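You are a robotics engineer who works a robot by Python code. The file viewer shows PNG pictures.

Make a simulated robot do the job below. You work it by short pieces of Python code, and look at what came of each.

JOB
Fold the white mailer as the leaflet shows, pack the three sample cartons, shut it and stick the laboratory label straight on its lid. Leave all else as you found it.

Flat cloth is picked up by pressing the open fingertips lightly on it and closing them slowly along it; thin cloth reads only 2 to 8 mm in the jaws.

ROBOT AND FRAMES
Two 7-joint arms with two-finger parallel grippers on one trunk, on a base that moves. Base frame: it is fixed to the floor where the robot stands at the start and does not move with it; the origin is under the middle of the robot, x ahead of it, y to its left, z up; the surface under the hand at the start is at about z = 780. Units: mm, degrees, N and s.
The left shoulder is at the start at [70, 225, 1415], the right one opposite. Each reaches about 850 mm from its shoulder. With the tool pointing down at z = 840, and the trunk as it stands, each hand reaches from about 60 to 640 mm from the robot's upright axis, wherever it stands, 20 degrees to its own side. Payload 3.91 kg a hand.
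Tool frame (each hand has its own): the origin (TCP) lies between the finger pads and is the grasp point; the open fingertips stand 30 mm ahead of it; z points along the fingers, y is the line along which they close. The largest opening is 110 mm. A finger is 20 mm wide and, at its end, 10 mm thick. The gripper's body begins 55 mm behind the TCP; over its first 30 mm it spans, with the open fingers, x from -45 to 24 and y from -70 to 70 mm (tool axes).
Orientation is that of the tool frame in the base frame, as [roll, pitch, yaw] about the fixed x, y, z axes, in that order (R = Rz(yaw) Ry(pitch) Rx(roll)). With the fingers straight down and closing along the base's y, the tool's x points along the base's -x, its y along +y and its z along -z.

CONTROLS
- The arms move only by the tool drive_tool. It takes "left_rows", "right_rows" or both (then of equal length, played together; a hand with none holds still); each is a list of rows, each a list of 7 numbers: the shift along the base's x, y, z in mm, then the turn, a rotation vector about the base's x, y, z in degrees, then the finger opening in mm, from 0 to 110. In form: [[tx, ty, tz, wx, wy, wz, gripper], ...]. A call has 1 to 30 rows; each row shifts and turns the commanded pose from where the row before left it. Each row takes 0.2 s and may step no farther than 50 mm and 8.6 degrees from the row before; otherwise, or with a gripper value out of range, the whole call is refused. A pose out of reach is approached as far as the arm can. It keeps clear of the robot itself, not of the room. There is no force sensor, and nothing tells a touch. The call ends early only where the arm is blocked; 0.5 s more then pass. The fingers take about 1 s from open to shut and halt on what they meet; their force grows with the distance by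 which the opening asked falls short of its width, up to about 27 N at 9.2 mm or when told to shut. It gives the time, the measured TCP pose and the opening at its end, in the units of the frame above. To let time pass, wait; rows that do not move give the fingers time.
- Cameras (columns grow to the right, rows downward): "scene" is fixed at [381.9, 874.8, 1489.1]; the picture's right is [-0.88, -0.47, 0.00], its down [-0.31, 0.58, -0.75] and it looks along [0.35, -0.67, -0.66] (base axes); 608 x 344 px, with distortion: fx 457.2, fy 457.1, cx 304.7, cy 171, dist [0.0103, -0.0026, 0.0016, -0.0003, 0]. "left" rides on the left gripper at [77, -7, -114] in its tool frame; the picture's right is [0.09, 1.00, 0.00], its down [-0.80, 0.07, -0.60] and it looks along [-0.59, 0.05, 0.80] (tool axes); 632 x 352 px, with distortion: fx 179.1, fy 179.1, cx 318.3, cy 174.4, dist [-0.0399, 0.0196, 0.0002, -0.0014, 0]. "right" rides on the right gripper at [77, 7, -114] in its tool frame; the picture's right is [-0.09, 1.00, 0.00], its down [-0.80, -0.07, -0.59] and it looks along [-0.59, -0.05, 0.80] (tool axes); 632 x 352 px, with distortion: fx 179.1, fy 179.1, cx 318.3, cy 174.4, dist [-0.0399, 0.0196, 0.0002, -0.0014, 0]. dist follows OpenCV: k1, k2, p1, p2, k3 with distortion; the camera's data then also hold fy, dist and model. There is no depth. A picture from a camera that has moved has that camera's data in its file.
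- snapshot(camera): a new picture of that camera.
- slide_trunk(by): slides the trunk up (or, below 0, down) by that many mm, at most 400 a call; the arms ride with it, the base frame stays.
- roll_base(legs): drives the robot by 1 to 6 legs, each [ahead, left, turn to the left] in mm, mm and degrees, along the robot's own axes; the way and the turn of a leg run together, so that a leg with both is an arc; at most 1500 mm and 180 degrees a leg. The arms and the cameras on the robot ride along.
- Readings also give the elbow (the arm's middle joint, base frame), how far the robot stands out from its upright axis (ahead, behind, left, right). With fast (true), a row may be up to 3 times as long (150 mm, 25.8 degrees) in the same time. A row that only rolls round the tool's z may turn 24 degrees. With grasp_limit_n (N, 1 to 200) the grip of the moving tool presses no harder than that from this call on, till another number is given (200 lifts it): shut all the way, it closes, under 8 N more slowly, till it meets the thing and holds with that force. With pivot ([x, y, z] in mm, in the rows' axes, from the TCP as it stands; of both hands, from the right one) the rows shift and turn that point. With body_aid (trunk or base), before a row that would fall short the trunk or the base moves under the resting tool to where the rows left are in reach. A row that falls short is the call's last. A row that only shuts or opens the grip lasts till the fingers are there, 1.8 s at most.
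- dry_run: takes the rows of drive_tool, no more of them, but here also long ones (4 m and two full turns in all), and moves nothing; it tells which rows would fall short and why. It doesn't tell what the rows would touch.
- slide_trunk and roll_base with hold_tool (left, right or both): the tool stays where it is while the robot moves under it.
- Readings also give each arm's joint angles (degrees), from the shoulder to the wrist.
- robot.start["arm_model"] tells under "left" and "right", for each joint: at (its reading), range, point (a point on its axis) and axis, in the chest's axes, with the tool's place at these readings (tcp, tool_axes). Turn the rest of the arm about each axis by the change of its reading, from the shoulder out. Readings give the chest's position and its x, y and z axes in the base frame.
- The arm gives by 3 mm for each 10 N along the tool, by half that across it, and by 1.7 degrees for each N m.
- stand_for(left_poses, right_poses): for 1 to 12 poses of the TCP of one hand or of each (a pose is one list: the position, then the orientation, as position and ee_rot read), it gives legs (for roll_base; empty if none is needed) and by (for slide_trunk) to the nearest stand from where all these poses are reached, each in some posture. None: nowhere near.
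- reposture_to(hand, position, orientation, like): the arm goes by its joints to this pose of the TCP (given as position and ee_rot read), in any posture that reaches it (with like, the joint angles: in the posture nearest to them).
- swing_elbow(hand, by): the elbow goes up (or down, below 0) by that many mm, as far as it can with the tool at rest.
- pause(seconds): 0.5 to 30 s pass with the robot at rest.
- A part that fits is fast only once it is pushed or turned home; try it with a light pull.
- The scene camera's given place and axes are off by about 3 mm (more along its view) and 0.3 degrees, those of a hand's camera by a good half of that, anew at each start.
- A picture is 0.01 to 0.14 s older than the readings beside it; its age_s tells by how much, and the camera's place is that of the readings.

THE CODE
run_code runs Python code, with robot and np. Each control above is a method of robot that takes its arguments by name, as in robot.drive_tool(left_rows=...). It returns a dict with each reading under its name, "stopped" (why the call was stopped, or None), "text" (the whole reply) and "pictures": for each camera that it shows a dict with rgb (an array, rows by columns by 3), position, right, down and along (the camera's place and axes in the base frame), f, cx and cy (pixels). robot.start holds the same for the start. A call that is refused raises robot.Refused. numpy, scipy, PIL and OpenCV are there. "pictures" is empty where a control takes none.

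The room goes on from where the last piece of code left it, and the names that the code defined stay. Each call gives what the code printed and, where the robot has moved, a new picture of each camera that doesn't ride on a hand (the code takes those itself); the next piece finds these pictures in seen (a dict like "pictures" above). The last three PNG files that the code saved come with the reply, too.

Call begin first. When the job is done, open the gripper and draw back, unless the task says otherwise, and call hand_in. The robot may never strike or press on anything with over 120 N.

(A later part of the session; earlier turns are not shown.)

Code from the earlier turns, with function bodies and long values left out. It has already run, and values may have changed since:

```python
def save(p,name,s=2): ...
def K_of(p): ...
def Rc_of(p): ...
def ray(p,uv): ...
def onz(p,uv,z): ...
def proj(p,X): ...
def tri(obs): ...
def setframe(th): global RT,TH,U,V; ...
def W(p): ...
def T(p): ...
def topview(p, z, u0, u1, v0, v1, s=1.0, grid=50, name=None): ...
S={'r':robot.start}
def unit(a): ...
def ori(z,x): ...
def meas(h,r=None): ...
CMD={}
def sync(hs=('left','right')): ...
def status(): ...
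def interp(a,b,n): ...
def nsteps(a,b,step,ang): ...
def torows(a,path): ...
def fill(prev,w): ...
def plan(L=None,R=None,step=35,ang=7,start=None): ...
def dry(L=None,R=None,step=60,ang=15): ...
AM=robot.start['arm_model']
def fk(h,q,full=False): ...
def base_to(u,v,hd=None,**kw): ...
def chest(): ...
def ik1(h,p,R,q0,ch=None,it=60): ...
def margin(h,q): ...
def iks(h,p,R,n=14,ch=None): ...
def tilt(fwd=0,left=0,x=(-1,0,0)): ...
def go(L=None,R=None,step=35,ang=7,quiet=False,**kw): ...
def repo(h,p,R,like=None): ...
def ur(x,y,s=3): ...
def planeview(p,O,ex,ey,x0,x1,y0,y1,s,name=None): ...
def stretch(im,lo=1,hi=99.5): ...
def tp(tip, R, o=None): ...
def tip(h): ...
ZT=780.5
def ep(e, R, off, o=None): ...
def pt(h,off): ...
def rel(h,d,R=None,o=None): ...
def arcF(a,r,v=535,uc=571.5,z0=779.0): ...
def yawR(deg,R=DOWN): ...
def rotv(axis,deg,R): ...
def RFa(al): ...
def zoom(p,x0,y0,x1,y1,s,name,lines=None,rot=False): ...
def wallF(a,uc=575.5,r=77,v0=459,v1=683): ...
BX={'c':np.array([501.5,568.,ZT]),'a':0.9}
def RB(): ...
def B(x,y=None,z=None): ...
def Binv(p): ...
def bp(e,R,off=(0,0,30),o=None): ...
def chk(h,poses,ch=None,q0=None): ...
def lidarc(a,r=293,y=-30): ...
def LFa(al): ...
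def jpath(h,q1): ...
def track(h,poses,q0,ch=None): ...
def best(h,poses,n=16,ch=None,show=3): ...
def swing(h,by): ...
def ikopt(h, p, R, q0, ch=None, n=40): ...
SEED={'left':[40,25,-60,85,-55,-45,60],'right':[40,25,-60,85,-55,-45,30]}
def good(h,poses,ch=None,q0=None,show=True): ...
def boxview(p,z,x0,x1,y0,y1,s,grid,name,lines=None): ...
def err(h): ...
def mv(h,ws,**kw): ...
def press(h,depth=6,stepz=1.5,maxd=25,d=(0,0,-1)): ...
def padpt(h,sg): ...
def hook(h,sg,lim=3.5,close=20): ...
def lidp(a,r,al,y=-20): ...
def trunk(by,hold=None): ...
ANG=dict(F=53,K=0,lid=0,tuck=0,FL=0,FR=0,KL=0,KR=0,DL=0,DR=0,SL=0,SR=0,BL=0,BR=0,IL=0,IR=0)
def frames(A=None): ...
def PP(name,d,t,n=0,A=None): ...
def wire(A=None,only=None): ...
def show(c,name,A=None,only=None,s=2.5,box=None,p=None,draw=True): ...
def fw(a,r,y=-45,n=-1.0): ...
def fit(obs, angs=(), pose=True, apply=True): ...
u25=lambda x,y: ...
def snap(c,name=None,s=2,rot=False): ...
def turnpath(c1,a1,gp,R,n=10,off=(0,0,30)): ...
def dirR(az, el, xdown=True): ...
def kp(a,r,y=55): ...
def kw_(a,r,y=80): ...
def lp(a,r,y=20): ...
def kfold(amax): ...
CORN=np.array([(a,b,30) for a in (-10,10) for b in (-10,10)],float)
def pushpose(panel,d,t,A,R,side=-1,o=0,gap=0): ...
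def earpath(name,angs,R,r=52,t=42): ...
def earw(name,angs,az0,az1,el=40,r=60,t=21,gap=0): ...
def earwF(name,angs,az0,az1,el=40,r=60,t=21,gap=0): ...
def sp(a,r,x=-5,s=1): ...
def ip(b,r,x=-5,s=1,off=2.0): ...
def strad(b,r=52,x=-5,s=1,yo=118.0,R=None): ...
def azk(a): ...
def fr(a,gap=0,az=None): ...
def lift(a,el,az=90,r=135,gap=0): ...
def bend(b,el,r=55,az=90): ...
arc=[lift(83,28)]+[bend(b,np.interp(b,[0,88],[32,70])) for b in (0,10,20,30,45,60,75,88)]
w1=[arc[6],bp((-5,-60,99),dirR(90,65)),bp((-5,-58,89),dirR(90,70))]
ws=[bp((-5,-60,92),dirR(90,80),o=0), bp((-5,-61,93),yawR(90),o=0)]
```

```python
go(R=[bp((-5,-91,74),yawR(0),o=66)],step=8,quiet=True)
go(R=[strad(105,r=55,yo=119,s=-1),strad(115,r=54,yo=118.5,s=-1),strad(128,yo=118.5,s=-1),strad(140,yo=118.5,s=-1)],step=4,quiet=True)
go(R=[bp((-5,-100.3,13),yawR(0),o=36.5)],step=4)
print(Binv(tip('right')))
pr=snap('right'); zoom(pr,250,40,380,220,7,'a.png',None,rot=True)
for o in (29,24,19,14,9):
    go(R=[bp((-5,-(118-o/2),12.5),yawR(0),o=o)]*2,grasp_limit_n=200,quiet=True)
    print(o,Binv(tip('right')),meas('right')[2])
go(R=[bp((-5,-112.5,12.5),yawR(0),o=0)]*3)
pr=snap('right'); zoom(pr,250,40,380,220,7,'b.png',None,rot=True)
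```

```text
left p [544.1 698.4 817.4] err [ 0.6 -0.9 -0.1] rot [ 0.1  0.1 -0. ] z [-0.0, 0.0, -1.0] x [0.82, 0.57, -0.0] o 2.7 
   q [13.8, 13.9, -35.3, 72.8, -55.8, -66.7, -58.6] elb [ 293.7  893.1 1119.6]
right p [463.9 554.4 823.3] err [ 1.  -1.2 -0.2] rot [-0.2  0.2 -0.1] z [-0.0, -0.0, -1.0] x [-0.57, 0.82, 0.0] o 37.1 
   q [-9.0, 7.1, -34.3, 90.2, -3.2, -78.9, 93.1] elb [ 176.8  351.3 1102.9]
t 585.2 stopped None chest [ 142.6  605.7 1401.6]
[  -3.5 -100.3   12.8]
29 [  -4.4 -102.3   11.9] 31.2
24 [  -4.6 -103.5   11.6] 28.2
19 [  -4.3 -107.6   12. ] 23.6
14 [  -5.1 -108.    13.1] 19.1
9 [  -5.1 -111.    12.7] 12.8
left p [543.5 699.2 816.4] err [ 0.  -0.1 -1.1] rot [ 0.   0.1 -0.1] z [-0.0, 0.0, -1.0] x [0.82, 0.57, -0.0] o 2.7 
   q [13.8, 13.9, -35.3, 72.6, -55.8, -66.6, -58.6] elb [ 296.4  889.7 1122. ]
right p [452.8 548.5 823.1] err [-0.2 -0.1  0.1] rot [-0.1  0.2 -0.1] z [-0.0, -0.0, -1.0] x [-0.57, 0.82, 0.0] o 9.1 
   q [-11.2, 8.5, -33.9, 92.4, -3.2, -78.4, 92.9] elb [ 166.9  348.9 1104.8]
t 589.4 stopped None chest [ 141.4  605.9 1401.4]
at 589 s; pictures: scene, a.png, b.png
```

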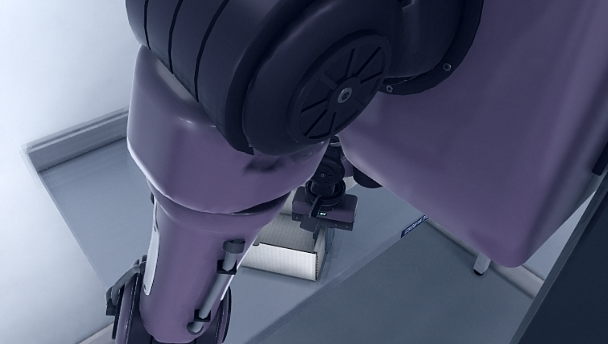

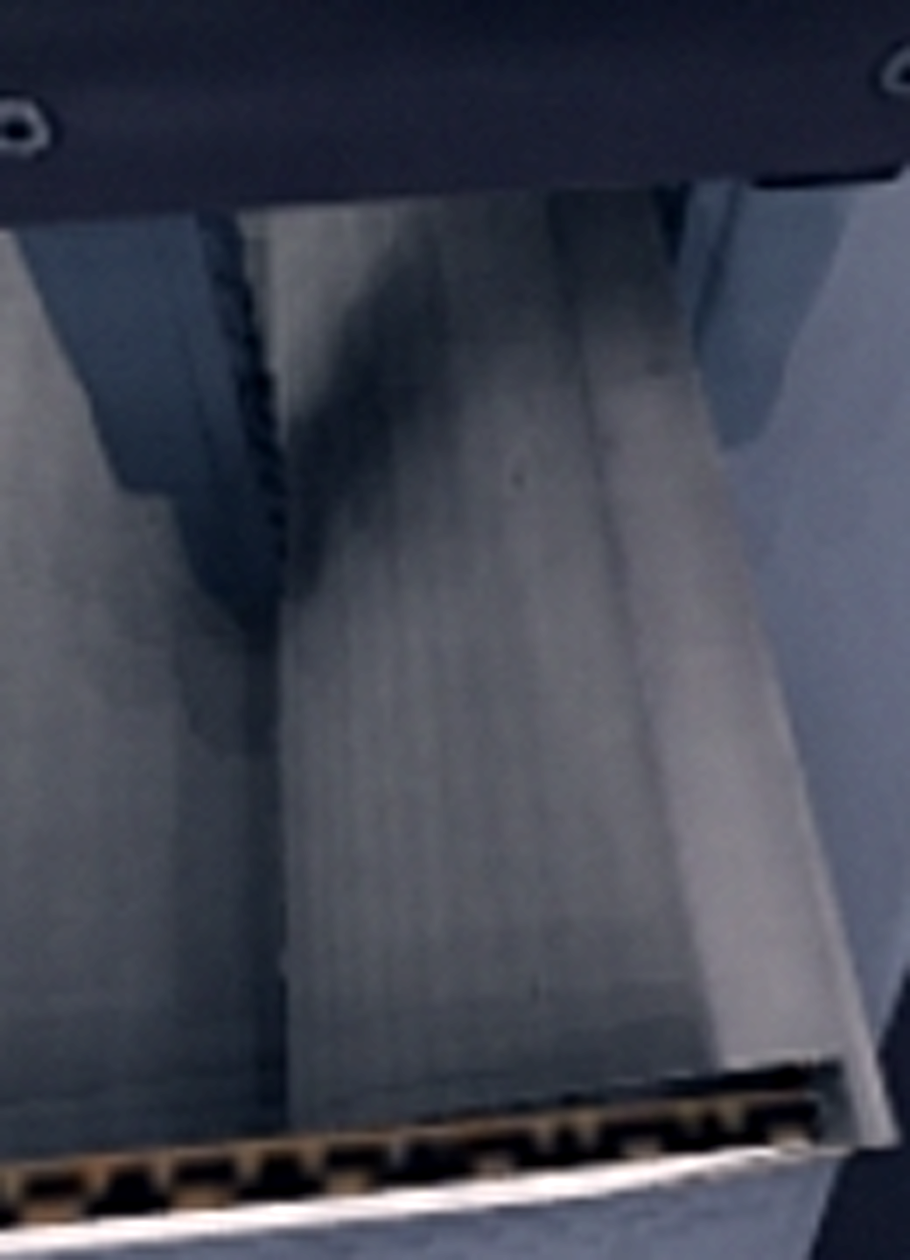

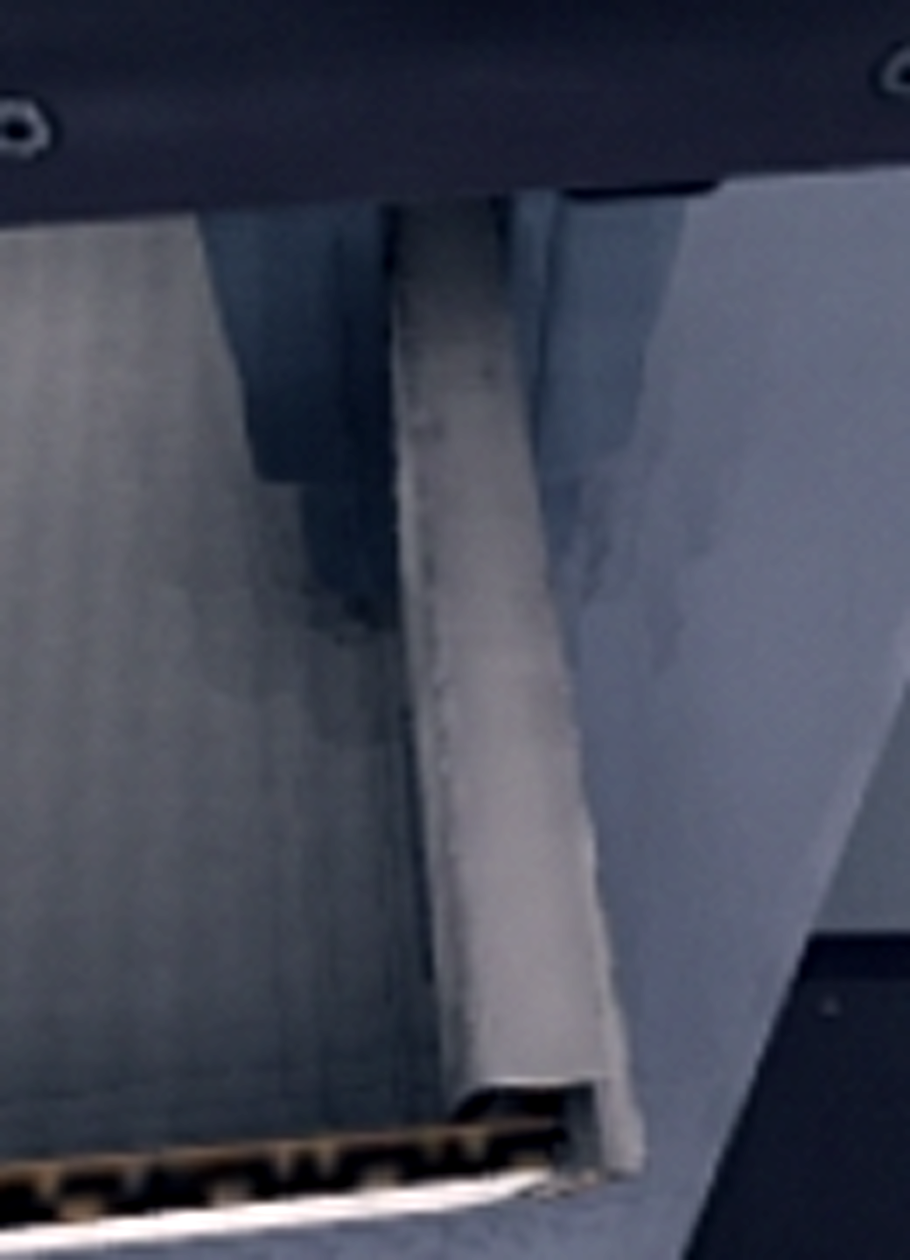

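```python
go(R=[bp((-5,-112.5,12.5),yawR(0),o=7)]*3,quiet=True)
go(R=[bp((-5,-112.5,12.5),yawR(0),o=10.4)]*4,quiet=True)
go(R=[bp((-5,-110,12.5),yawR(0),o=16)]*2+[bp((-5,-105,12.5),yawR(0),o=26)]*2)
pr=snap('right'); zoom(pr,250,40,380,220,7,'a.png',None,rot=True)
```

```text
left p [545.2 699.  817.2] err [ 1.7 -0.3 -0.3] rot [0.  0.3 0.1] z [-0.0, 0.0, -1.0] x [0.82, 0.58, -0.0] o 2.7 
   q [13.8, 13.8, -35.0, 72.5, -56.0, -66.7, -58.5] elb [ 296.4  889.7 1122. ]
right p [459.3 551.6 822.5] err [ 0.2 -1.2 -0.5] rot [-0.1  0.3 -0.1] z [-0.01, -0.0, -1.0] x [-0.57, 0.82, 0.0] o 25.6 
   q [-9.9, 7.5, -33.8, 90.9, -3.1, -78.6, 92.7] elb [ 176.3  354.  1103. ]
t 592.7 stopped None chest [ 142.6  605.3 1402. ]
at 593 s; pictures: scene, a.png
```

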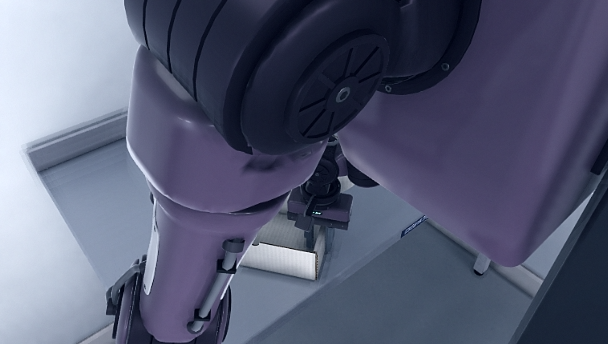

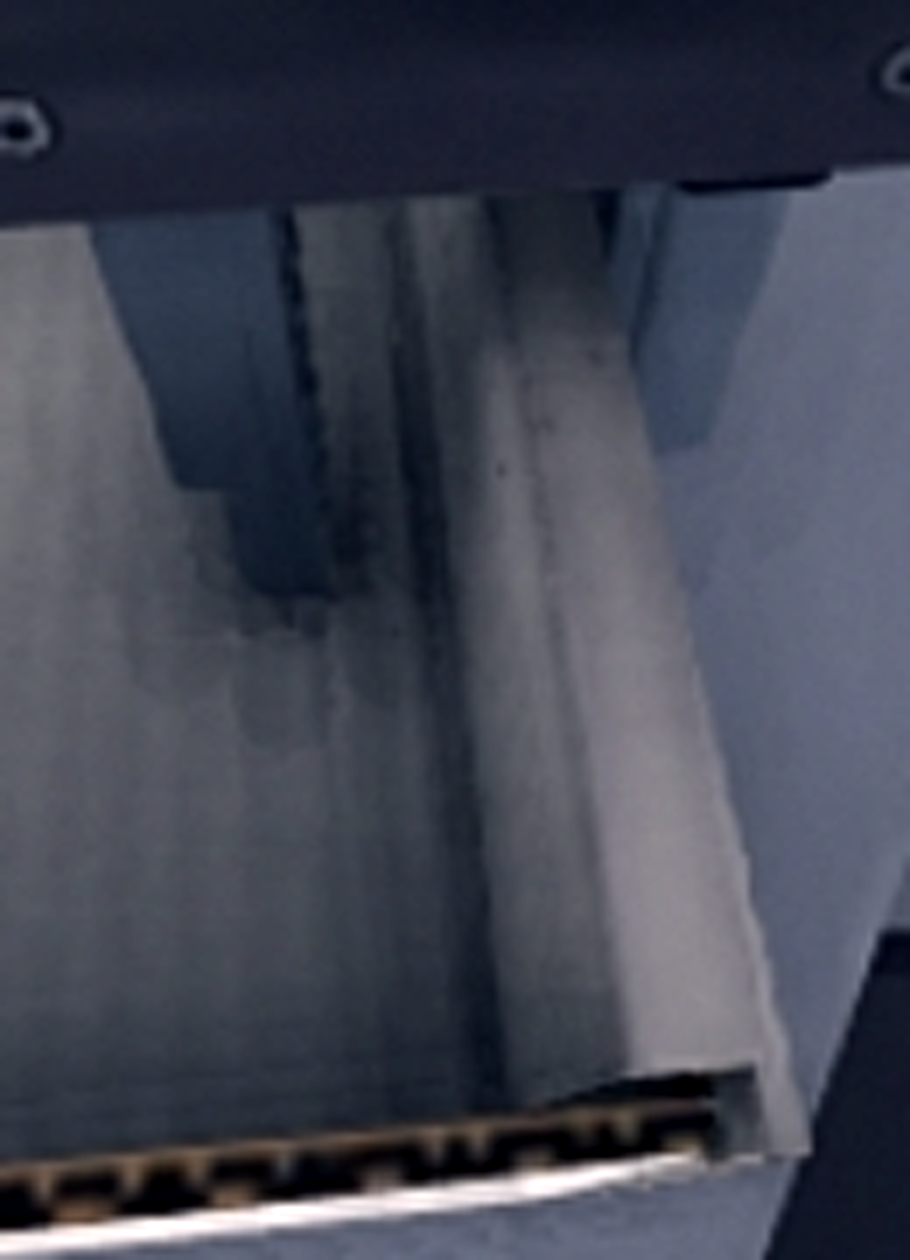

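```python
ANG.update(SR=90,BR=90,IR=90,FR=90,KR=90,FL=90,KL=90)
go(R=[bp((-5,-112,12.5),yawR(0),o=36)]*2+[bp((-5,-112,100),yawR(0),o=36)],step=15,quiet=True)
go(R=[bp((-5,-111,100),yawR(0),o=0)]*2,quiet=True)
for z in (84,81,79,77):
    go(R=[bp((-5,-111,z),yawR(0),o=0)],step=5,quiet=True); print(z,Binv(tip('right')))
go(R=[bp((-5,-111,120),yawR(0),o=0),bp((-15,-85,125),yawR(0),o=70)],step=15)
pr=show('right','c.png',draw=False)
```

```text
84 [  -5.5 -109.3   81.9]
81 [  -6.1 -112.3   80.2]
79 [  -6.  -112.1   80.1]
77 [  -5.  -110.2   79.3]
left p [545.4 699.4 817.1] err [ 1.9  0.1 -0.4] rot [0.  0.3 0.1] z [-0.0, 0.0, -1.0] x [0.82, 0.58, -0.0] o 2.7 
   q [13.8, 13.8, -35.0, 72.6, -56.0, -66.8, -58.5] elb [ 293.3  891.8 1119.5]
right p [470.4 572.5 934.9] err [ 0.6 -0.  -0.6] rot [-0.2 -0.1 -0.2] z [0.0, -0.0, -1.0] x [-0.57, 0.82, -0.0] o 70.0 
   q [-8.8, 6.6, -36.0, 107.7, -1.1, -96.5, 92.7] elb [ 180.   355.3 1103.2]
t 599.5 stopped None chest [ 143.4  606.2 1402.6]
at 599 s; pictures: scene, c.png
```

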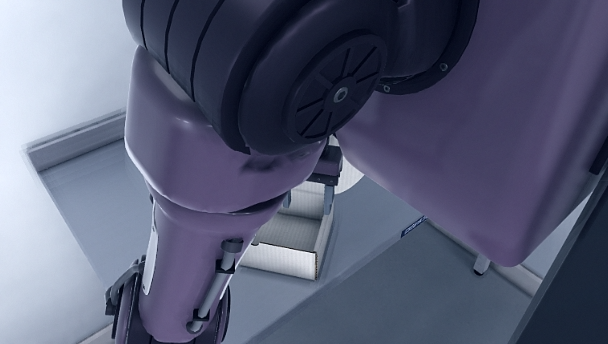

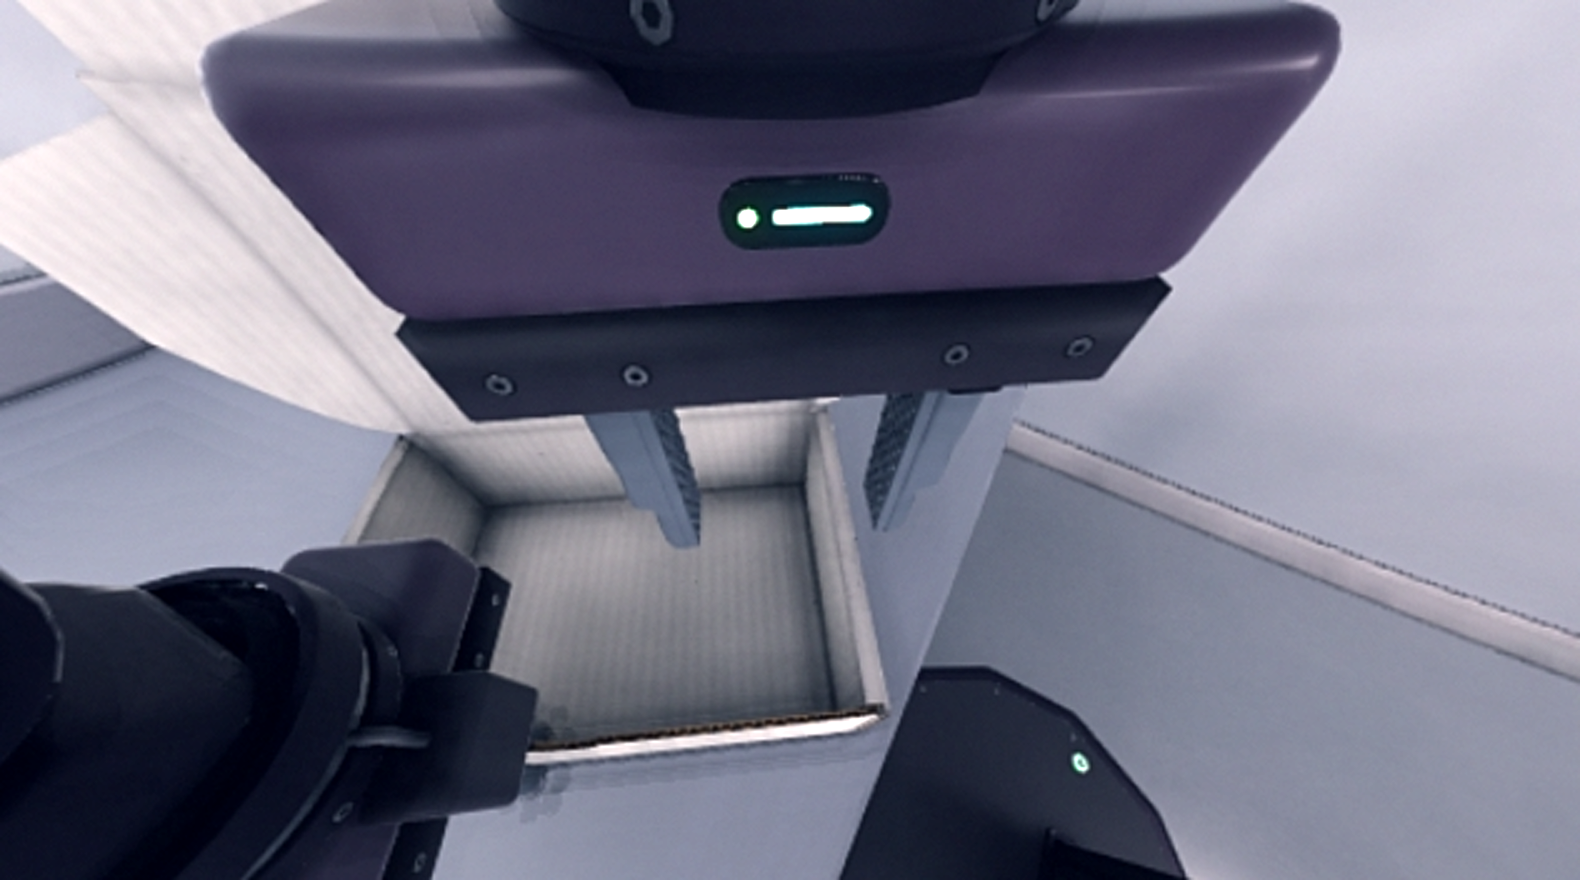

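```python
wr=[(np.array([380,560,950.]),yawR(-25),70),(np.array([330,400,960.]),yawR(10),70),(np.array([340,330,960.]),yawR(20),70)]
dry(R=wr)
go(R=wr,quiet=True)
ws=turnpath((545,610),0,(-76.5,48,7),LFa(0),n=8)
print(CMD['left'][0],bp((-76.5,48,7),LFa(0))[0])
go(L=ws,step=12,ang=4)
BX['c']=np.array([545,610,ZT]);BX['a']=0.0
go(L=[bp((-76.5,48,7),LFa(0),o=24)]*2+[bp((-76.5,48,115),LFa(0),o=24)],step=20,quiet=True)
go(L=[bp((-120,30,170),yawR(-40),o=70),bp((-130,0,190),yawR(0),o=100)])
pl=show('left','b.png')
```

```text
every row is in reach
[543.5 699.3 817.5] [543.4 699.2 817.5]
left p [469.5 656.  817.2] err [ 1.  -2.  -0.3] rot [-0.1  0.1 -0.1] z [-0.0, -0.0, -1.0] x [0.0, 1.0, -0.0] o 2.7 
   q [-3.1, 10.8, -34.6, 86.8, -31.1, -76.1, -24.3] elb [ 210.6  874.5 1106.5]
right p [342.1 328.6 956.3] err [ 2.1 -1.4 -3.7] rot [-0.   0.1  0.1] z [-0.0, -0.0, -1.0] x [-0.94, -0.34, 0.0] o 70.0 
   q [-47.2, -5.5, 2.7, 135.0, 36.1, -87.0, -62.0] elb [  -0.1  406.9 1183. ]
t 607.3 stopped None chest [ 141.6  604.5 1402. ]
STOPPED None
["left hand out of reach, approached as far as the arm can: row 6 (row 6: the arm would meet the robot's body; short by 8.0 mm and 5.0 degrees)"]
left p [441.4 644.4 960.3] err [ 26.4  34.4 -40.2] rot [ -0.2  -0.1 -57.6] z [0.0, -0.0, -1.0] x [-0.54, 0.84, -0.0] o 70.1 
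   q [-4.7, 15.4, -50.4, 114.7, 33.3, -101.3, -38.5] elb [ 198.5  897.4 1109.1]
right p [342.5 328.6 956.6] err [ 2.5 -1.4 -3.4] rot [-0.   0.1  0.1] z [-0.0, -0.0, -1.0] x [-0.94, -0.34, 0.0] o 70.0 
   q [-47.1, -5.5, 2.7, 134.9, 36.0, -87.0, -62.0] elb [   3.1  410.7 1181.2]
t 612.6 stopped None chest [ 140.5  604.1 1401.6]
Traceback (most recent call last):
  File "code116", line 9, in <module>
    go(L=[bp((-120,30,170),yawR(-40),o=70),bp((-130,0,190),yawR(0),o=100)])
    ~~^^^^^^^^^^^^^^^^^^^^^^^^^^^^^^^^^^^^^^^^^^^^^^^^^^^^^^^^^^^^^^^^^^^^^
  File "code6", line 38, in go
    print('STOPPED',r['stopped']); print([l for l in r['text'].split('\n') if 'reach' in l or 'short' in l or 'block' in l]); status(); sync(list(paths)); raise RuntimeError('stopped')
                                                                                                                                                           ^^^^^^^^^^^^^^^^^^^^^^^^^^^^^
RuntimeError: stopped
at 613 s; pictures: scene
```

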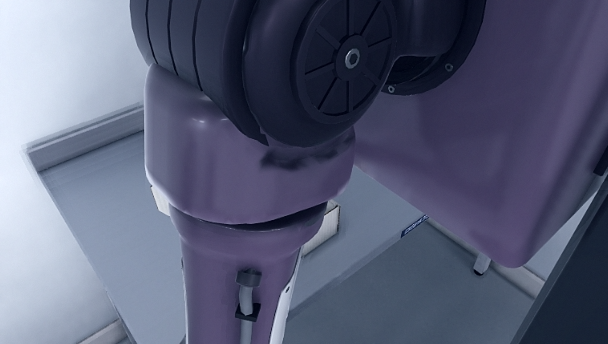

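```python
wl=[(np.array([430,740,960.]),rotv((0,1,0),-15,yawR(-30)),90),(np.array([430,790,980.]),rotv((0,1,0),-25,yawR(0)),90)]
wr=[(np.array([420,330,970.]),rotv((0,1,0),-25,yawR(10)),90)]
dry(L=wl); dry(R=wr)
go(L=wl,R=wr)
print(CMD['left'][1][:,2])
```

```text
every row is in reach
right hand would fall short: row 1, 2 (row 1: the arm would meet the robot's body; short by 20.0 mm and 7.0 degrees; another posture of the arm reaches the last pose; with body_aid the robot looks for a place from which the rows are in reach)
STOPPED None
["right hand out of reach, approached as far as the arm can: row 1 (row 1: the arm would meet the robot's body; short by 8.0 mm and 3.0 degrees)"]
left p [438.3 662.6 961.6] err [   8.3 -127.4  -18.4] rot [ 11.9  19.7 -51.1] z [0.06, -0.02, -1.0] x [-0.61, 0.79, -0.05] o 90.3 
   q [-7.6, 19.0, -49.6, 118.3, 35.9, -97.4, -35.7] elb [ 185.7  914.7 1111. ]
right p [349.1 329.3 958.2] err [-70.9  -0.7 -11.8] rot [-2.  22.3  8.9] z [0.05, 0.0, -1.0] x [-0.94, -0.33, -0.05] o 89.9 
   q [-46.4, -10.5, 4.3, 135.2, 35.8, -84.3, -65.6] elb [   9.3  434.9 1184. ]
t 613.6 stopped None chest [ 140.4  604.1 1401.7]
Traceback (most recent call last):
  File "code117", line 4, in <module>
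    go(L=wl,R=wr)
    ~~^^^^^^^^^^^
  File "code6", line 38, in go
    print('STOPPED',r['stopped']); print([l for l in r['text'].split('\n') if 'reach' in l or 'short' in l or 'block' in l]); status(); sync(list(paths)); raise RuntimeError('stopped')
                                                                                                                                                           ^^^^^^^^^^^^^^^^^^^^^^^^^^^^^
RuntimeError: stopped
at 614 s; pictures: scene
```

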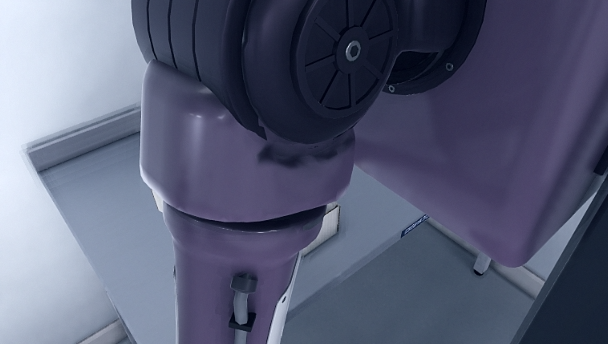

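```python
def okp(L=None,R=None,step=60,ang=15):
    paths=plan(L,R,step,ang); n=len(next(iter(paths.values())))
    if n>30: paths=plan(L,R,step*n/24,ang*n/24)
    r=robot.dry_run(**{h+'_rows':torows(CMD[h],paths[h][:30]) for h in paths})
    ok='every row is in reach' in r['text'] and 'short' not in r['text']
    if not ok: print('DRY:',r['text'])
    return ok
def safe(L=None,R=None,**kw):
    if not okp(L,R): raise RuntimeError('dry run failed, not moved')
    return go(L,R,**kw)
safe(L=wl,quiet=True)
swing('right',60)
```

```text
right [-46.4, -10.6, 4.4, 135.1, 35.8, -84.2, -65.6] [   7.8  434.6 1183.9] None
at 616 s; pictures: scene
```

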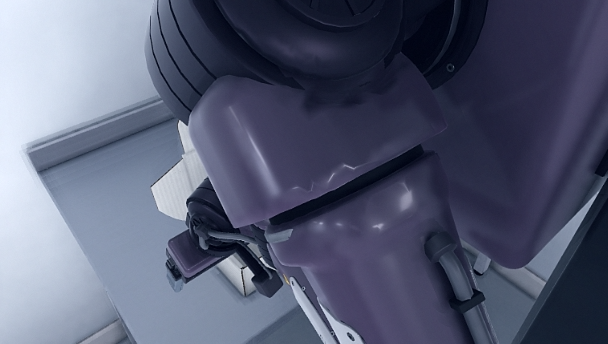

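```python
status()
print(SEED)
Rl=rotv((0,1,0),-20,yawR(10))
g=good('right',[(np.array([400,330,970.]),Rl,90)],q0=[0,40,-60,115,20,-70,80])
```

```text
left p [431.8 791.  979.6] err [ 1.8  1.  -0.4] rot [0.3 0.3 0.1] z [0.42, 0.01, -0.91] x [-0.91, -0.0, -0.42] o 90.3 
   q [-46.3, 3.1, -17.2, 135.1, 33.1, -60.7, -20.9] elb [   6.9  838.7 1180.3]
right p [348.1 330.2 958.3] err [-1.   0.9  0.1] rot [0. 0. 0.] z [0.05, 0.0, -1.0] x [-0.94, -0.33, -0.05] o 89.9 
   q [-46.4, -10.6, 4.4, 135.1, 35.8, -84.2, -65.6] elb [   7.8  434.6 1183.9]
t 616.2 stopped None chest [ 138.7  605.8 1401.5]
{'left': [40, 25, -60, 85, -55, -45, 60], 'right': [40, 25, -60, 85, -55, -45, 30]}
right 8 [ 11.  88. -69. 136. -17. -46.  92.]
at 616 s; pictures: none, as the robot has not moved
```

```python
Rl=rotv((0,1,0),-15,yawR(10)); pl_=np.array([470,290,950.])
g=good('right',[(pl_,Rl,90)],q0=[0,40,-60,115,20,-70,80])
jpath('right',g[0][1])
print(AM['right']['range'])
print({k:v for k,v in S['r'].items() if 'stand' in k or 'ahead' in k})
```

```text
right 23 [ 29.  81. -72. 121. -40. -34. 102.]
[[ 347.1  329.9  928.8    5.   434.3 1183.2]
 [ 492.3  382.4  972.8   55.2  358.8 1141.6]
 [ 571.   460.7 1021.2  120.   284.6 1129.5]
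 [ 584.9  521.5 1031.8  184.4  216.1 1150.8]
 [ 562.6  519.5  995.6  233.2  157.7 1201.9]
 [ 528.3  435.   944.2  254.2  113.4 1272.8]
 [ 477.8  290.   921.   241.4   86.8 1348.8]]
[[-66.0, 170.0], [-23.0, 147.0], [-147.0, 147.0], [2.0, 144.0], [-84.0, 84.0], [-115.0, 115.0], [-172.0, 172.0]]
{'stands out': [314.0, 265.0, 298.0, 337.0]}
at 616 s; pictures: none, as the robot has not moved
```

```python
base_to(0,280)
status()
Rl=rotv((0,1,0),-10,yawR(10)); pl_=np.array([360,0,1000.])
g=good('right',[(pl_,Rl,90)],q0=[0,40,-60,115,20,-70,80])
jpath('right',g[0][1])
Rl2=rotv((0,1,0),-10,yawR(-10)); pl2=np.array([360,520,1000.])
g2=good('left',[(pl2,Rl2,90)],q0=[0,40,-60,115,20,-70,80])
jpath('left',g2[0][1])
```

```text
base [  3.6 272.4] -20.6 None
left p [293.5 461.1 980.3] err [0. 0. 0.] rot [0. 0. 0.] z [0.42, 0.0, -0.91] x [-0.91, -0.0, -0.42] o 90.3 
   q [-46.4, 2.8, -16.8, 135.2, 32.3, -60.9, -20.7] elb [-131.9  505.5 1179.8]
right p [214.   -0.1 959.2] err [0. 0. 0.] rot [0. 0. 0.] z [0.04, 0.0, -1.0] x [-0.94, -0.33, -0.04] o 89.9 
   q [-46.5, -9.6, 3.9, 135.1, 35.9, -84.4, -64.8] elb [-128.6   98.  1184.8]
t 619.1 stopped None chest [   2.1  274.2 1402.3]
right 21 [  72.   72. -102.  123.  -60.  -27.  124.]
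[[ 212.3    0.   929.7 -131.6   97.  1183.7]
 [ 406.8  107.8 1016.4  -47.3   32.2 1125.7]
 [ 473.6  242.1 1114.5   52.7  -32.3 1113.5]
 [ 447.1  329.5 1129.9  142.3  -93.9 1148.3]
 [ 411.   308.6 1062.4  198.8 -149.7 1217.9]
 [ 397.3  176.8  990.3  208.6 -196.4 1299.3]
 [ 365.2   -0.2  970.5  173.  -230.6 1365.5]]
left -7 [-22.   2.  -1. 126.  15. -95. -24.]
[[ 302.8  462.   953.7 -136.5  507.2 1181.6]
 [ 315.6  468.6  952.1 -119.9  507.2 1167.4]
 [ 327.5  476.8  952.1 -102.3  507.3 1154.5]
 [ 338.4  486.3  953.9  -83.9  507.4 1142.9]
 [ 348.4  496.8  957.4  -64.7  507.5 1132.7]
 [ 357.2  508.2  962.9  -44.9  507.5 1124. ]
 [ 364.7  520.   970.2  -24.6  507.6 1116.6]]
at 619 s; pictures: scene
```

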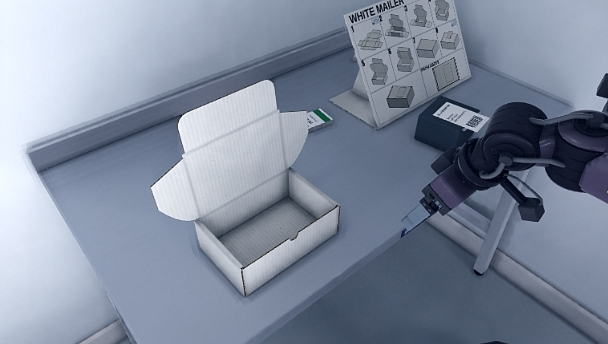

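```python
def null_to(h,p,R,q0,j=2,target=-45):
    q,ok=ik1(h,p,R,q0,None)
    for i in range(60):
        P,Rt,pts,axs=fk(h,q,True); J=np.r_[np.cross(axs,P-pts).T/300,axs.T]; nv=np.linalg.svd(J)[2][-1]
        if abs(q[j]-target)<2: break
        nv=nv*np.sign(nv[j])*np.sign(target-q[j]); q2,ok2=ik1(h,p,R,q+4*nv,None,15)
        if not ok2: break
        q=q2
    return q,ok
Rl=rotv((0,1,0),-20,yawR(10)); pl_=np.array([400,30,1000.])
qr,ok=null_to('right',pl_,Rl,np.array(S['r']['right_joint angles'])); print(ok,qr); jpath('right',qr)
Rl2=rotv((0,1,0),-20,yawR(-10)); pl2=np.array([400,500,1000.])
ql,ok=null_to('left',pl2,Rl2,np.array(S['r']['left_joint angles'])); print(ok,ql); jpath('left',ql)
```

```text
True [ -9.    0.3 -10.7 117.9  84.  -85.  -84.2]
[[ 212.3    0.   929.7 -131.6   97.  1183.7]
 [ 247.5    6.3  929.2 -107.2   89.4 1162.2]
 [ 282.1   12.3  931.8  -80.5   81.8 1143.7]
 [ 315.9   17.9  937.5  -51.8   74.2 1128.3]
 [ 348.6   22.8  946.2  -21.4   66.6 1116.2]
 [ 380.1   26.9  957.6   10.2   59.  1107.8]
 [ 410.3   30.   971.8   42.5   51.3 1103. ]]
True [ -8.6   2.5 -16.1 117.5  84.  -84.6 -78.9]
[[ 302.8  462.   953.7 -136.5  507.2 1181.6]
 [ 318.7  479.8  949.1 -111.   507.1 1160.6]
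 [ 334.6  493.1  947.5  -83.3  506.9 1142.6]
 [ 351.   501.6  948.8  -53.8  506.8 1127.7]
 [ 368.8  505.4  953.2  -22.9  506.7 1116.1]
 [ 388.4  504.7  960.7    9.2  506.6 1108. ]
 [ 410.3  500.   971.8   41.9  506.5 1103.4]]
at 619 s; pictures: none, as the robot has not moved
```

```python
for h,p,R in (('right',pl_,Rl),('left',pl2,Rl2)):
    print(h)
    for m,q in iks(h,p,R,n=24)[:8]: print(round(m),np.round(q))
```

```text
right
23 [ 39.  67. -66. 121. -60. -41. 117.]
23 [ 43.  68. -71. 121. -59. -40. 117.]
22 [-16.  -1.  -7. 122.  54. -84. -59.]
21 [-19.  -2.  -3. 123.  33. -84. -42.]
21 [-19.  -2.  -2. 123.  31. -84. -40.]
19 [-21.  -4.   3. 124.  10. -83. -24.]
19 [-21.  -4.   5. 124.   2. -83. -18.]
17 [-15.  -6.  18. 122. -54. -84.  26.]
left
22 [ 44.  63. -71. 120. -62. -42. 121.]
22 [-17.   2. -10. 122.  41. -84. -42.]
21 [-19.   2.  -8. 123.  32. -83. -35.]
21 [-20.   1.  -6. 123.  25. -83. -30.]
21 [-17.  -2.  11. 122. -47. -84.  26.]
20 [-21.   0.  -1. 124.   4. -83. -13.]
20 [ 37.  62. -63. 120. -64. -44. 119.]
8 [ 10.  50. -28. 119. -76. -53. 108.]
at 619 s; pictures: none, as the robot has not moved
```

```python
safe(L=[(np.array([400,480,1060.]),rotv((0,1,0),-35,yawR(0)),100)])
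base_to(20,100)
base_to(230,100)
status()
safe(L=[(np.array([740,300,1060.]),rotv((0,1,0),-45,yawR(0)),100)])
pg=show('left','b.png',draw=False)
```

```text
left p [ 398.4  480.4 1060.4] err [-1.6  0.4  0.4] rot [ 0.   0.3 -0.2] z [0.57, -0.0, -0.82] x [-0.82, 0.0, -0.57] o 100.6 
   q [-27.0, 3.6, -13.3, 135.7, 32.5, -71.6, -22.1] elb [ -48.8  513.4 1125.4]
right p [213.4  -0.6 959. ] err [-0.6 -0.4 -0.2] rot [-0.1 -0.1 -0.1] z [0.04, 0.0, -1.0] x [-0.94, -0.33, -0.04] o 89.9 
   q [-46.5, -9.6, 3.9, 135.1, 35.9, -84.4, -64.8] elb [-128.6   98.  1184.8]
t 620.4 stopped None chest [   2.9  275.  1403.1]
base [17.6 98.6] -21.0 None
base [229.3 101.5] -20.8 None
left p [ 626.8  306.5 1059.2] err [0. 0. 0.] rot [0. 0. 0.] z [0.57, -0.0, -0.82] x [-0.82, 0.0, -0.57] o 100.6 
   q [-27.0, 3.5, -13.3, 135.7, 32.5, -71.5, -22.1] elb [ 177.3  343.2 1124.8]
right p [ 441.5 -174.5  958.1] err [0. 0. 0.] rot [0. 0. 0.] z [0.04, 0.0, -1.0] x [-0.94, -0.33, -0.04] o 89.9 
   q [-46.5, -9.6, 3.9, 135.1, 35.9, -84.5, -64.7] elb [  97.   -77.9 1184.9]
t 624.8 stopped None chest [ 231.8  100.2 1402.7]
left p [ 741.5  298.9 1058.7] err [ 1.5 -1.1 -1.3] rot [ 0.1  0.1 -0.4] z [0.71, -0.0, -0.71] x [-0.71, 0.01, -0.71] o 100.6 
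   q [-11.4, -8.2, -5.1, 118.9, 18.1, -61.4, -20.5] elb [ 258.3  281.6 1109.1]
right p [ 439.2 -174.6  959.4] err [-2.2 -0.1  1.3] rot [ 0.  -0.   0.1] z [0.04, 0.0, -1.0] x [-0.94, -0.33, -0.04] o 89.9 
   q [-46.6, -9.9, 4.0, 135.2, 35.9, -84.3, -65.0] elb [  99.   -75.9 1186.3]
t 626.1 stopped None chest [ 230.2  100.6 1402.5]
at 626 s; pictures: scene, b.png
```

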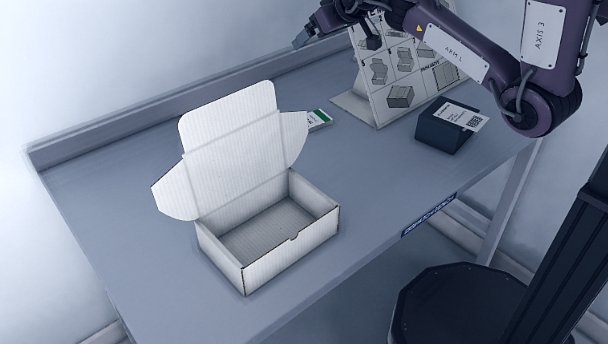

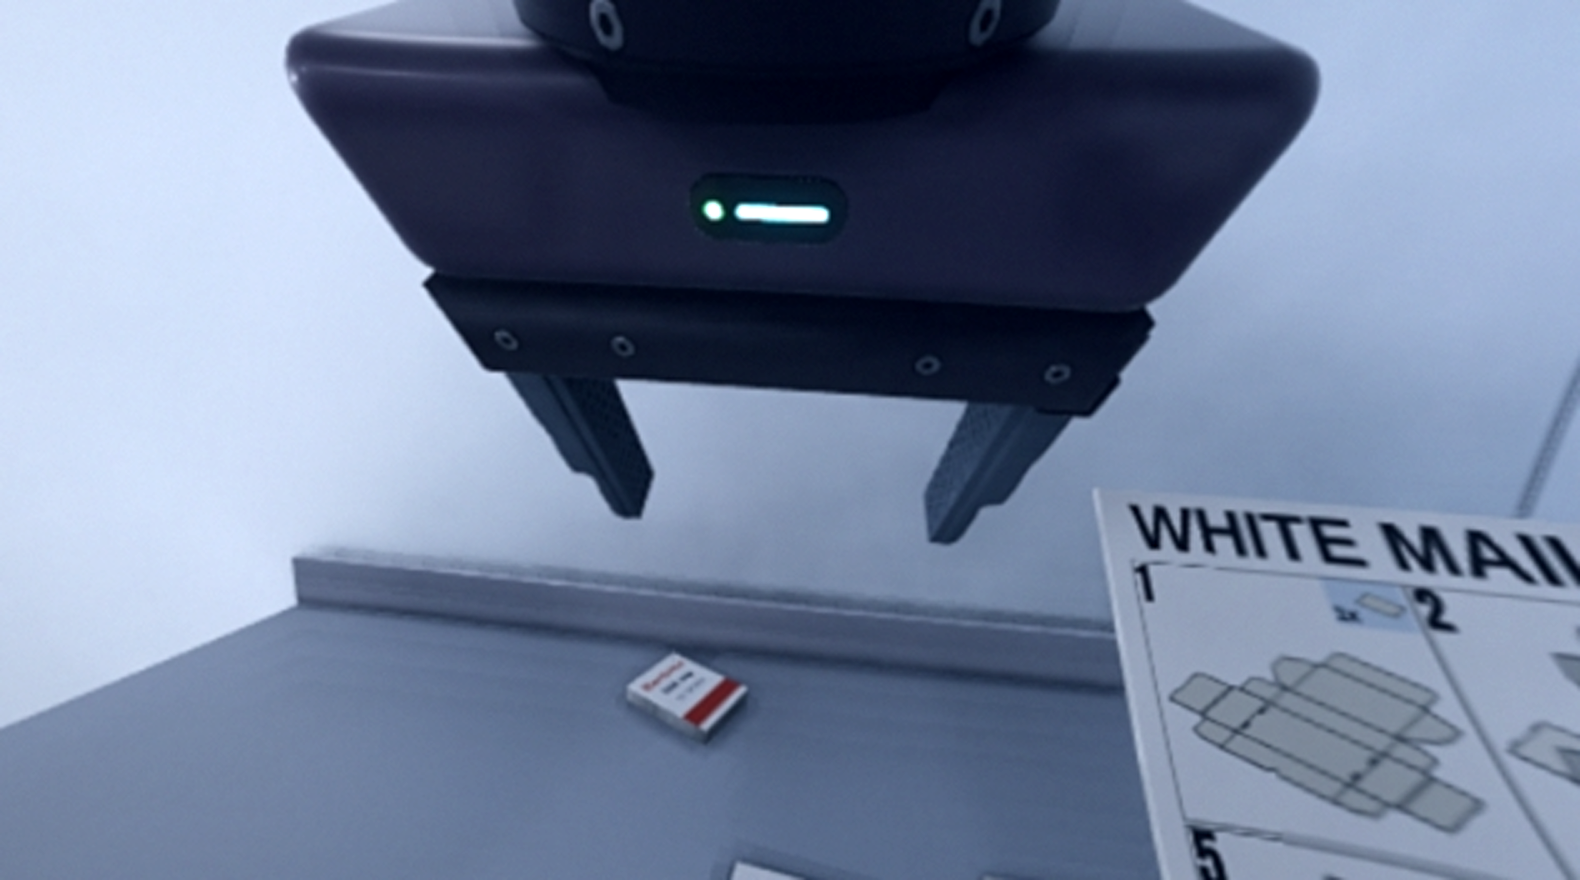

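```python
safe(L=[(np.array([760,300,960.]),rotv((0,1,0),-22,yawR(0)),100)])
pg2=show('left','b.png',draw=False)
```

```text
left p [758.5 299.1 960.6] err [-1.5 -0.9  0.6] rot [0.1 0.2 0. ] z [0.37, 0.0, -0.93] x [-0.93, 0.0, -0.37] o 100.6 
   q [2.7, -4.0, -5.7, 95.8, 23.3, -75.9, -18.7] elb [ 328.5  301.5 1107.1]
right p [ 439.3 -174.7  959.4] err [-2.2 -0.2  1.3] rot [ 0.  -0.   0.1] z [0.04, 0.0, -1.0] x [-0.94, -0.33, -0.04] o 89.9 
   q [-46.7, -10.0, 4.0, 135.2, 35.9, -84.2, -65.1] elb [  98.1  -72.  1186.4]
t 627.5 stopped None chest [ 230.8  100.5 1402.5]
at 628 s; pictures: scene, b.png
```

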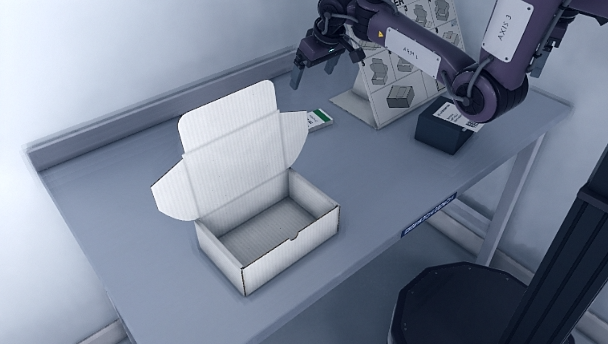

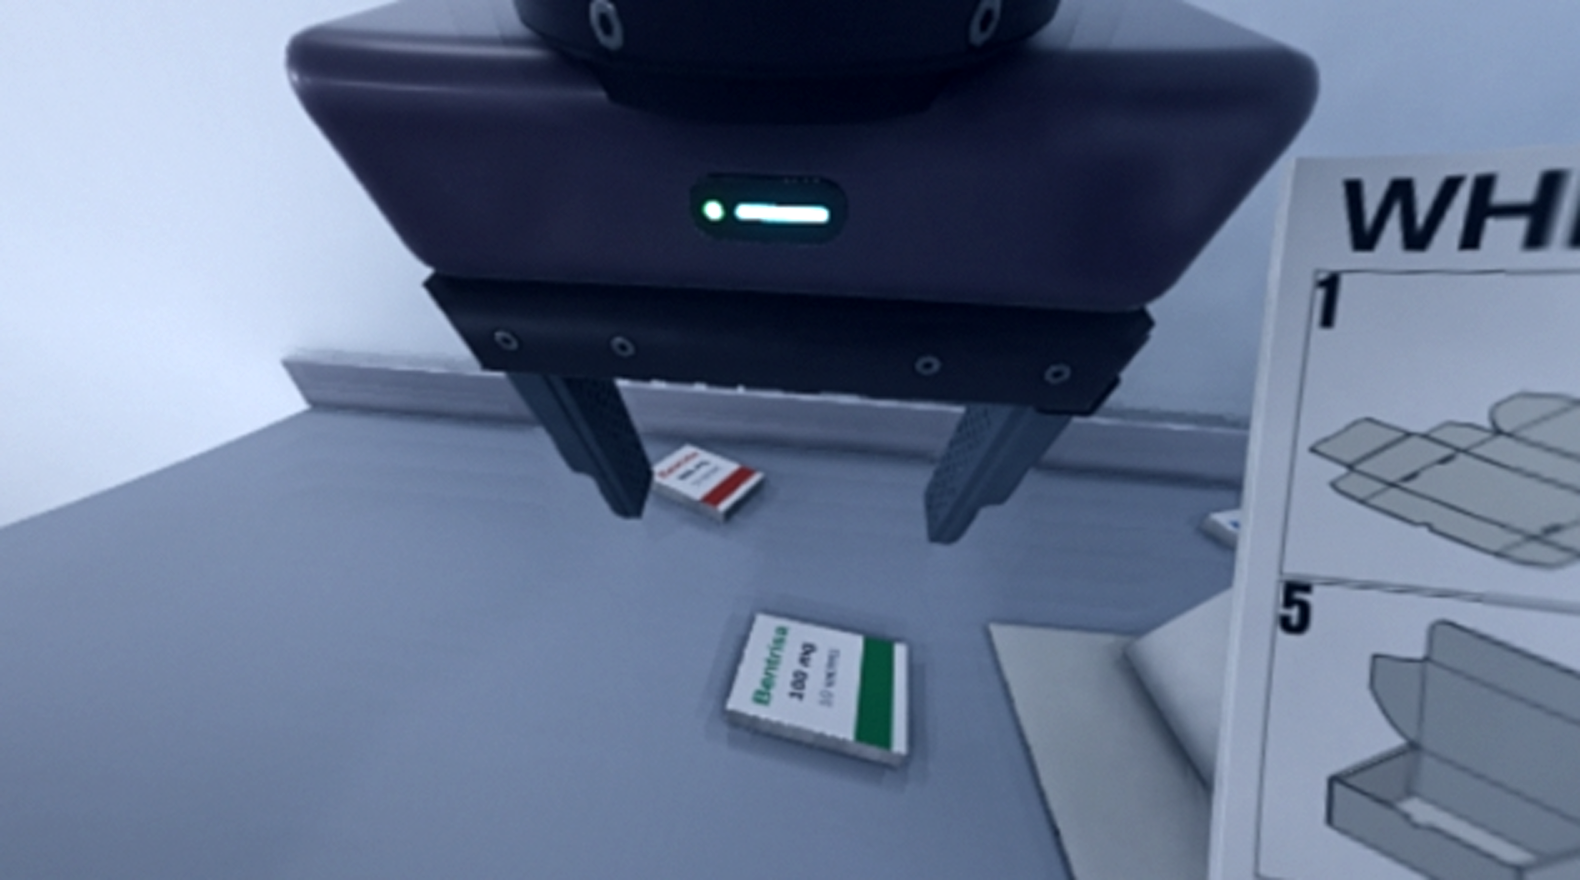

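```python
def quad(p,pts,z):
    X=np.array([T(onz(p,u25(*q),z)[0]) for q in pts]); c=X.mean(0)
    e=[X[(i+1)%4]-X[i] for i in range(4)]
    print('c',c,'len',[round(float(np.linalg.norm(a)),1) for a in e],'dir',[round(float(np.degrees(np.arctan2(a[1],a[0]))),1) for a in e]); return X
G=quad(pg2,[(756,613),(907,642),(907,755),(727,709)],ZT+14)
print(G)
print('bottom',[T(onz(pg2,u25(*q),ZT)[0]) for q in [(727,724),(900,768)]])
Rr=quad(pg,[(675,653),(746,688),(706,732),(627,692)],ZT+14)
Rr2=quad(pg2,[(689,445),(763,474),(725,511),(649,477)],ZT+14)
for a,b in zip([(675,653),(746,688),(706,732)],[(689,445),(763,474),(725,511)]):
    X,r=tri([(pg,u25(*a)),(pg2,u25(*b))]); print(T(X),r)
X,r=tri([(pg,u25(735,862)),(pg2,u25(756,613))]); print('green corner',T(X),r)
X,r=tri([(pg,u25(1094,489)),(pg2,u25(1297,158))]); print('leaflet top-left',T(X),r)
print('foot',T(onz(pg2,u25(989,625),ZT+2)[0]))
```

```text
c [789.4 274.  794.5] len [94.5, 63.9, 92.7, 61.6] dir [-96.7, 171.6, 81.9, -6.8]
[[826.  316.8 794.5]
 [815.1 222.9 794.5]
 [751.8 232.3 794.5]
 [764.9 324.1 794.5]]
bottom [array([764. , 324.4, 780.5]), array([751.7, 233.3, 780.5])]
c [969.2 385.  794.5] len [90.2, 61.7, 88.0, 67.5] dir [-117.4, 155.9, 66.3, -22.4]
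c [968.3 382.  794.5] len [89.3, 60.7, 85.4, 61.7] dir [-116.4, 156.0, 64.1, -20.5]
[1058.   423.4  767.5] [array([ 0., -0.]), array([-0.,  0.])]
[1007.2  334.6  772.1] [array([-0.3,  0.1]), array([ 0.3, -0.1])]
[959.6 364.4 760.4] [array([-0.3,  0.2]), array([ 0.3, -0.2])]
green corner [858.5 321.3 752.2] [array([-0.1, -0.4]), array([0.1, 0.3])]
leaflet top-left [ 800.5  164.6 1044.3] [array([-0.9, -0.6]), array([1.4, 0.8])]
foot [841.8 162.4 782.5]
at 628 s; pictures: none, as the robot has not moved
```

```python
def cg(c,psi,z,o,tl=0): 
    R=yawR(psi)
    if tl: R=rotv(R[:,1],tl,R)
    return ep((c[0],c[1],ZT+z),R,(0,0,30),o)
gc=(789.4,274)
ws=[cg((770,290),-45,110,95),cg(gc,-97.5,60,95),cg(gc,-97.5,3,95)]
print(okp(L=ws))
```

```text
True
at 628 s; pictures: scene
```

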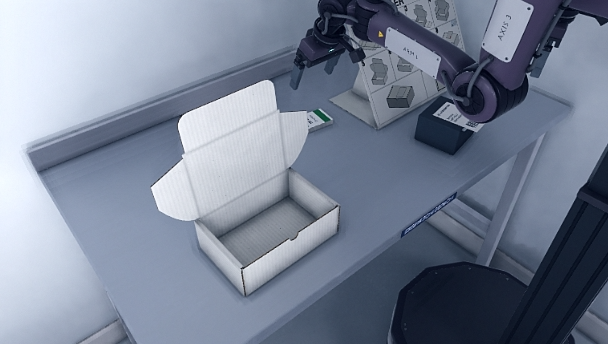

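```python
go(L=ws[:2],step=25)
def cwire(c,ang,z=ZT+14,L=94,Wd=63):
    a=np.radians(ang); e=np.array([np.cos(a),np.sin(a),0]); f=np.array([-np.sin(a),np.cos(a),0]); c=np.array([c[0],c[1],z])
    return [np.array([c+e*L/2*i+f*Wd/2*j for i,j in ((1,1),(1,-1),(-1,-1),(-1,1),(1,1))])]
p=snap('left'); zoom(p,0,0,632,352,2.5,'b.png',cwire(gc,82.6),rot=True)
```

```text
left p [787.5 272.3 873.3] err [-1.9 -1.7  2.8] rot [-0.2 -0.1  0. ] z [0.0, -0.0, -1.0] x [0.13, 0.99, -0.0] o 95.3 
   q [25.2, 1.0, -6.4, 56.4, -23.6, -80.5, -68.9] elb [ 443.5  330.4 1138.5]
right p [ 439.8 -174.7  959.3] err [-1.6 -0.2  1.2] rot [ 0.  -0.   0.1] z [0.04, 0.0, -1.0] x [-0.94, -0.33, -0.04] o 89.9 
   q [-46.7, -10.0, 4.0, 135.3, 35.9, -84.2, -65.1] elb [  98.1  -72.  1186.4]
t 632.0 stopped None chest [ 231.5  100.4 1402.1]
at 632 s; pictures: scene, b.png
```

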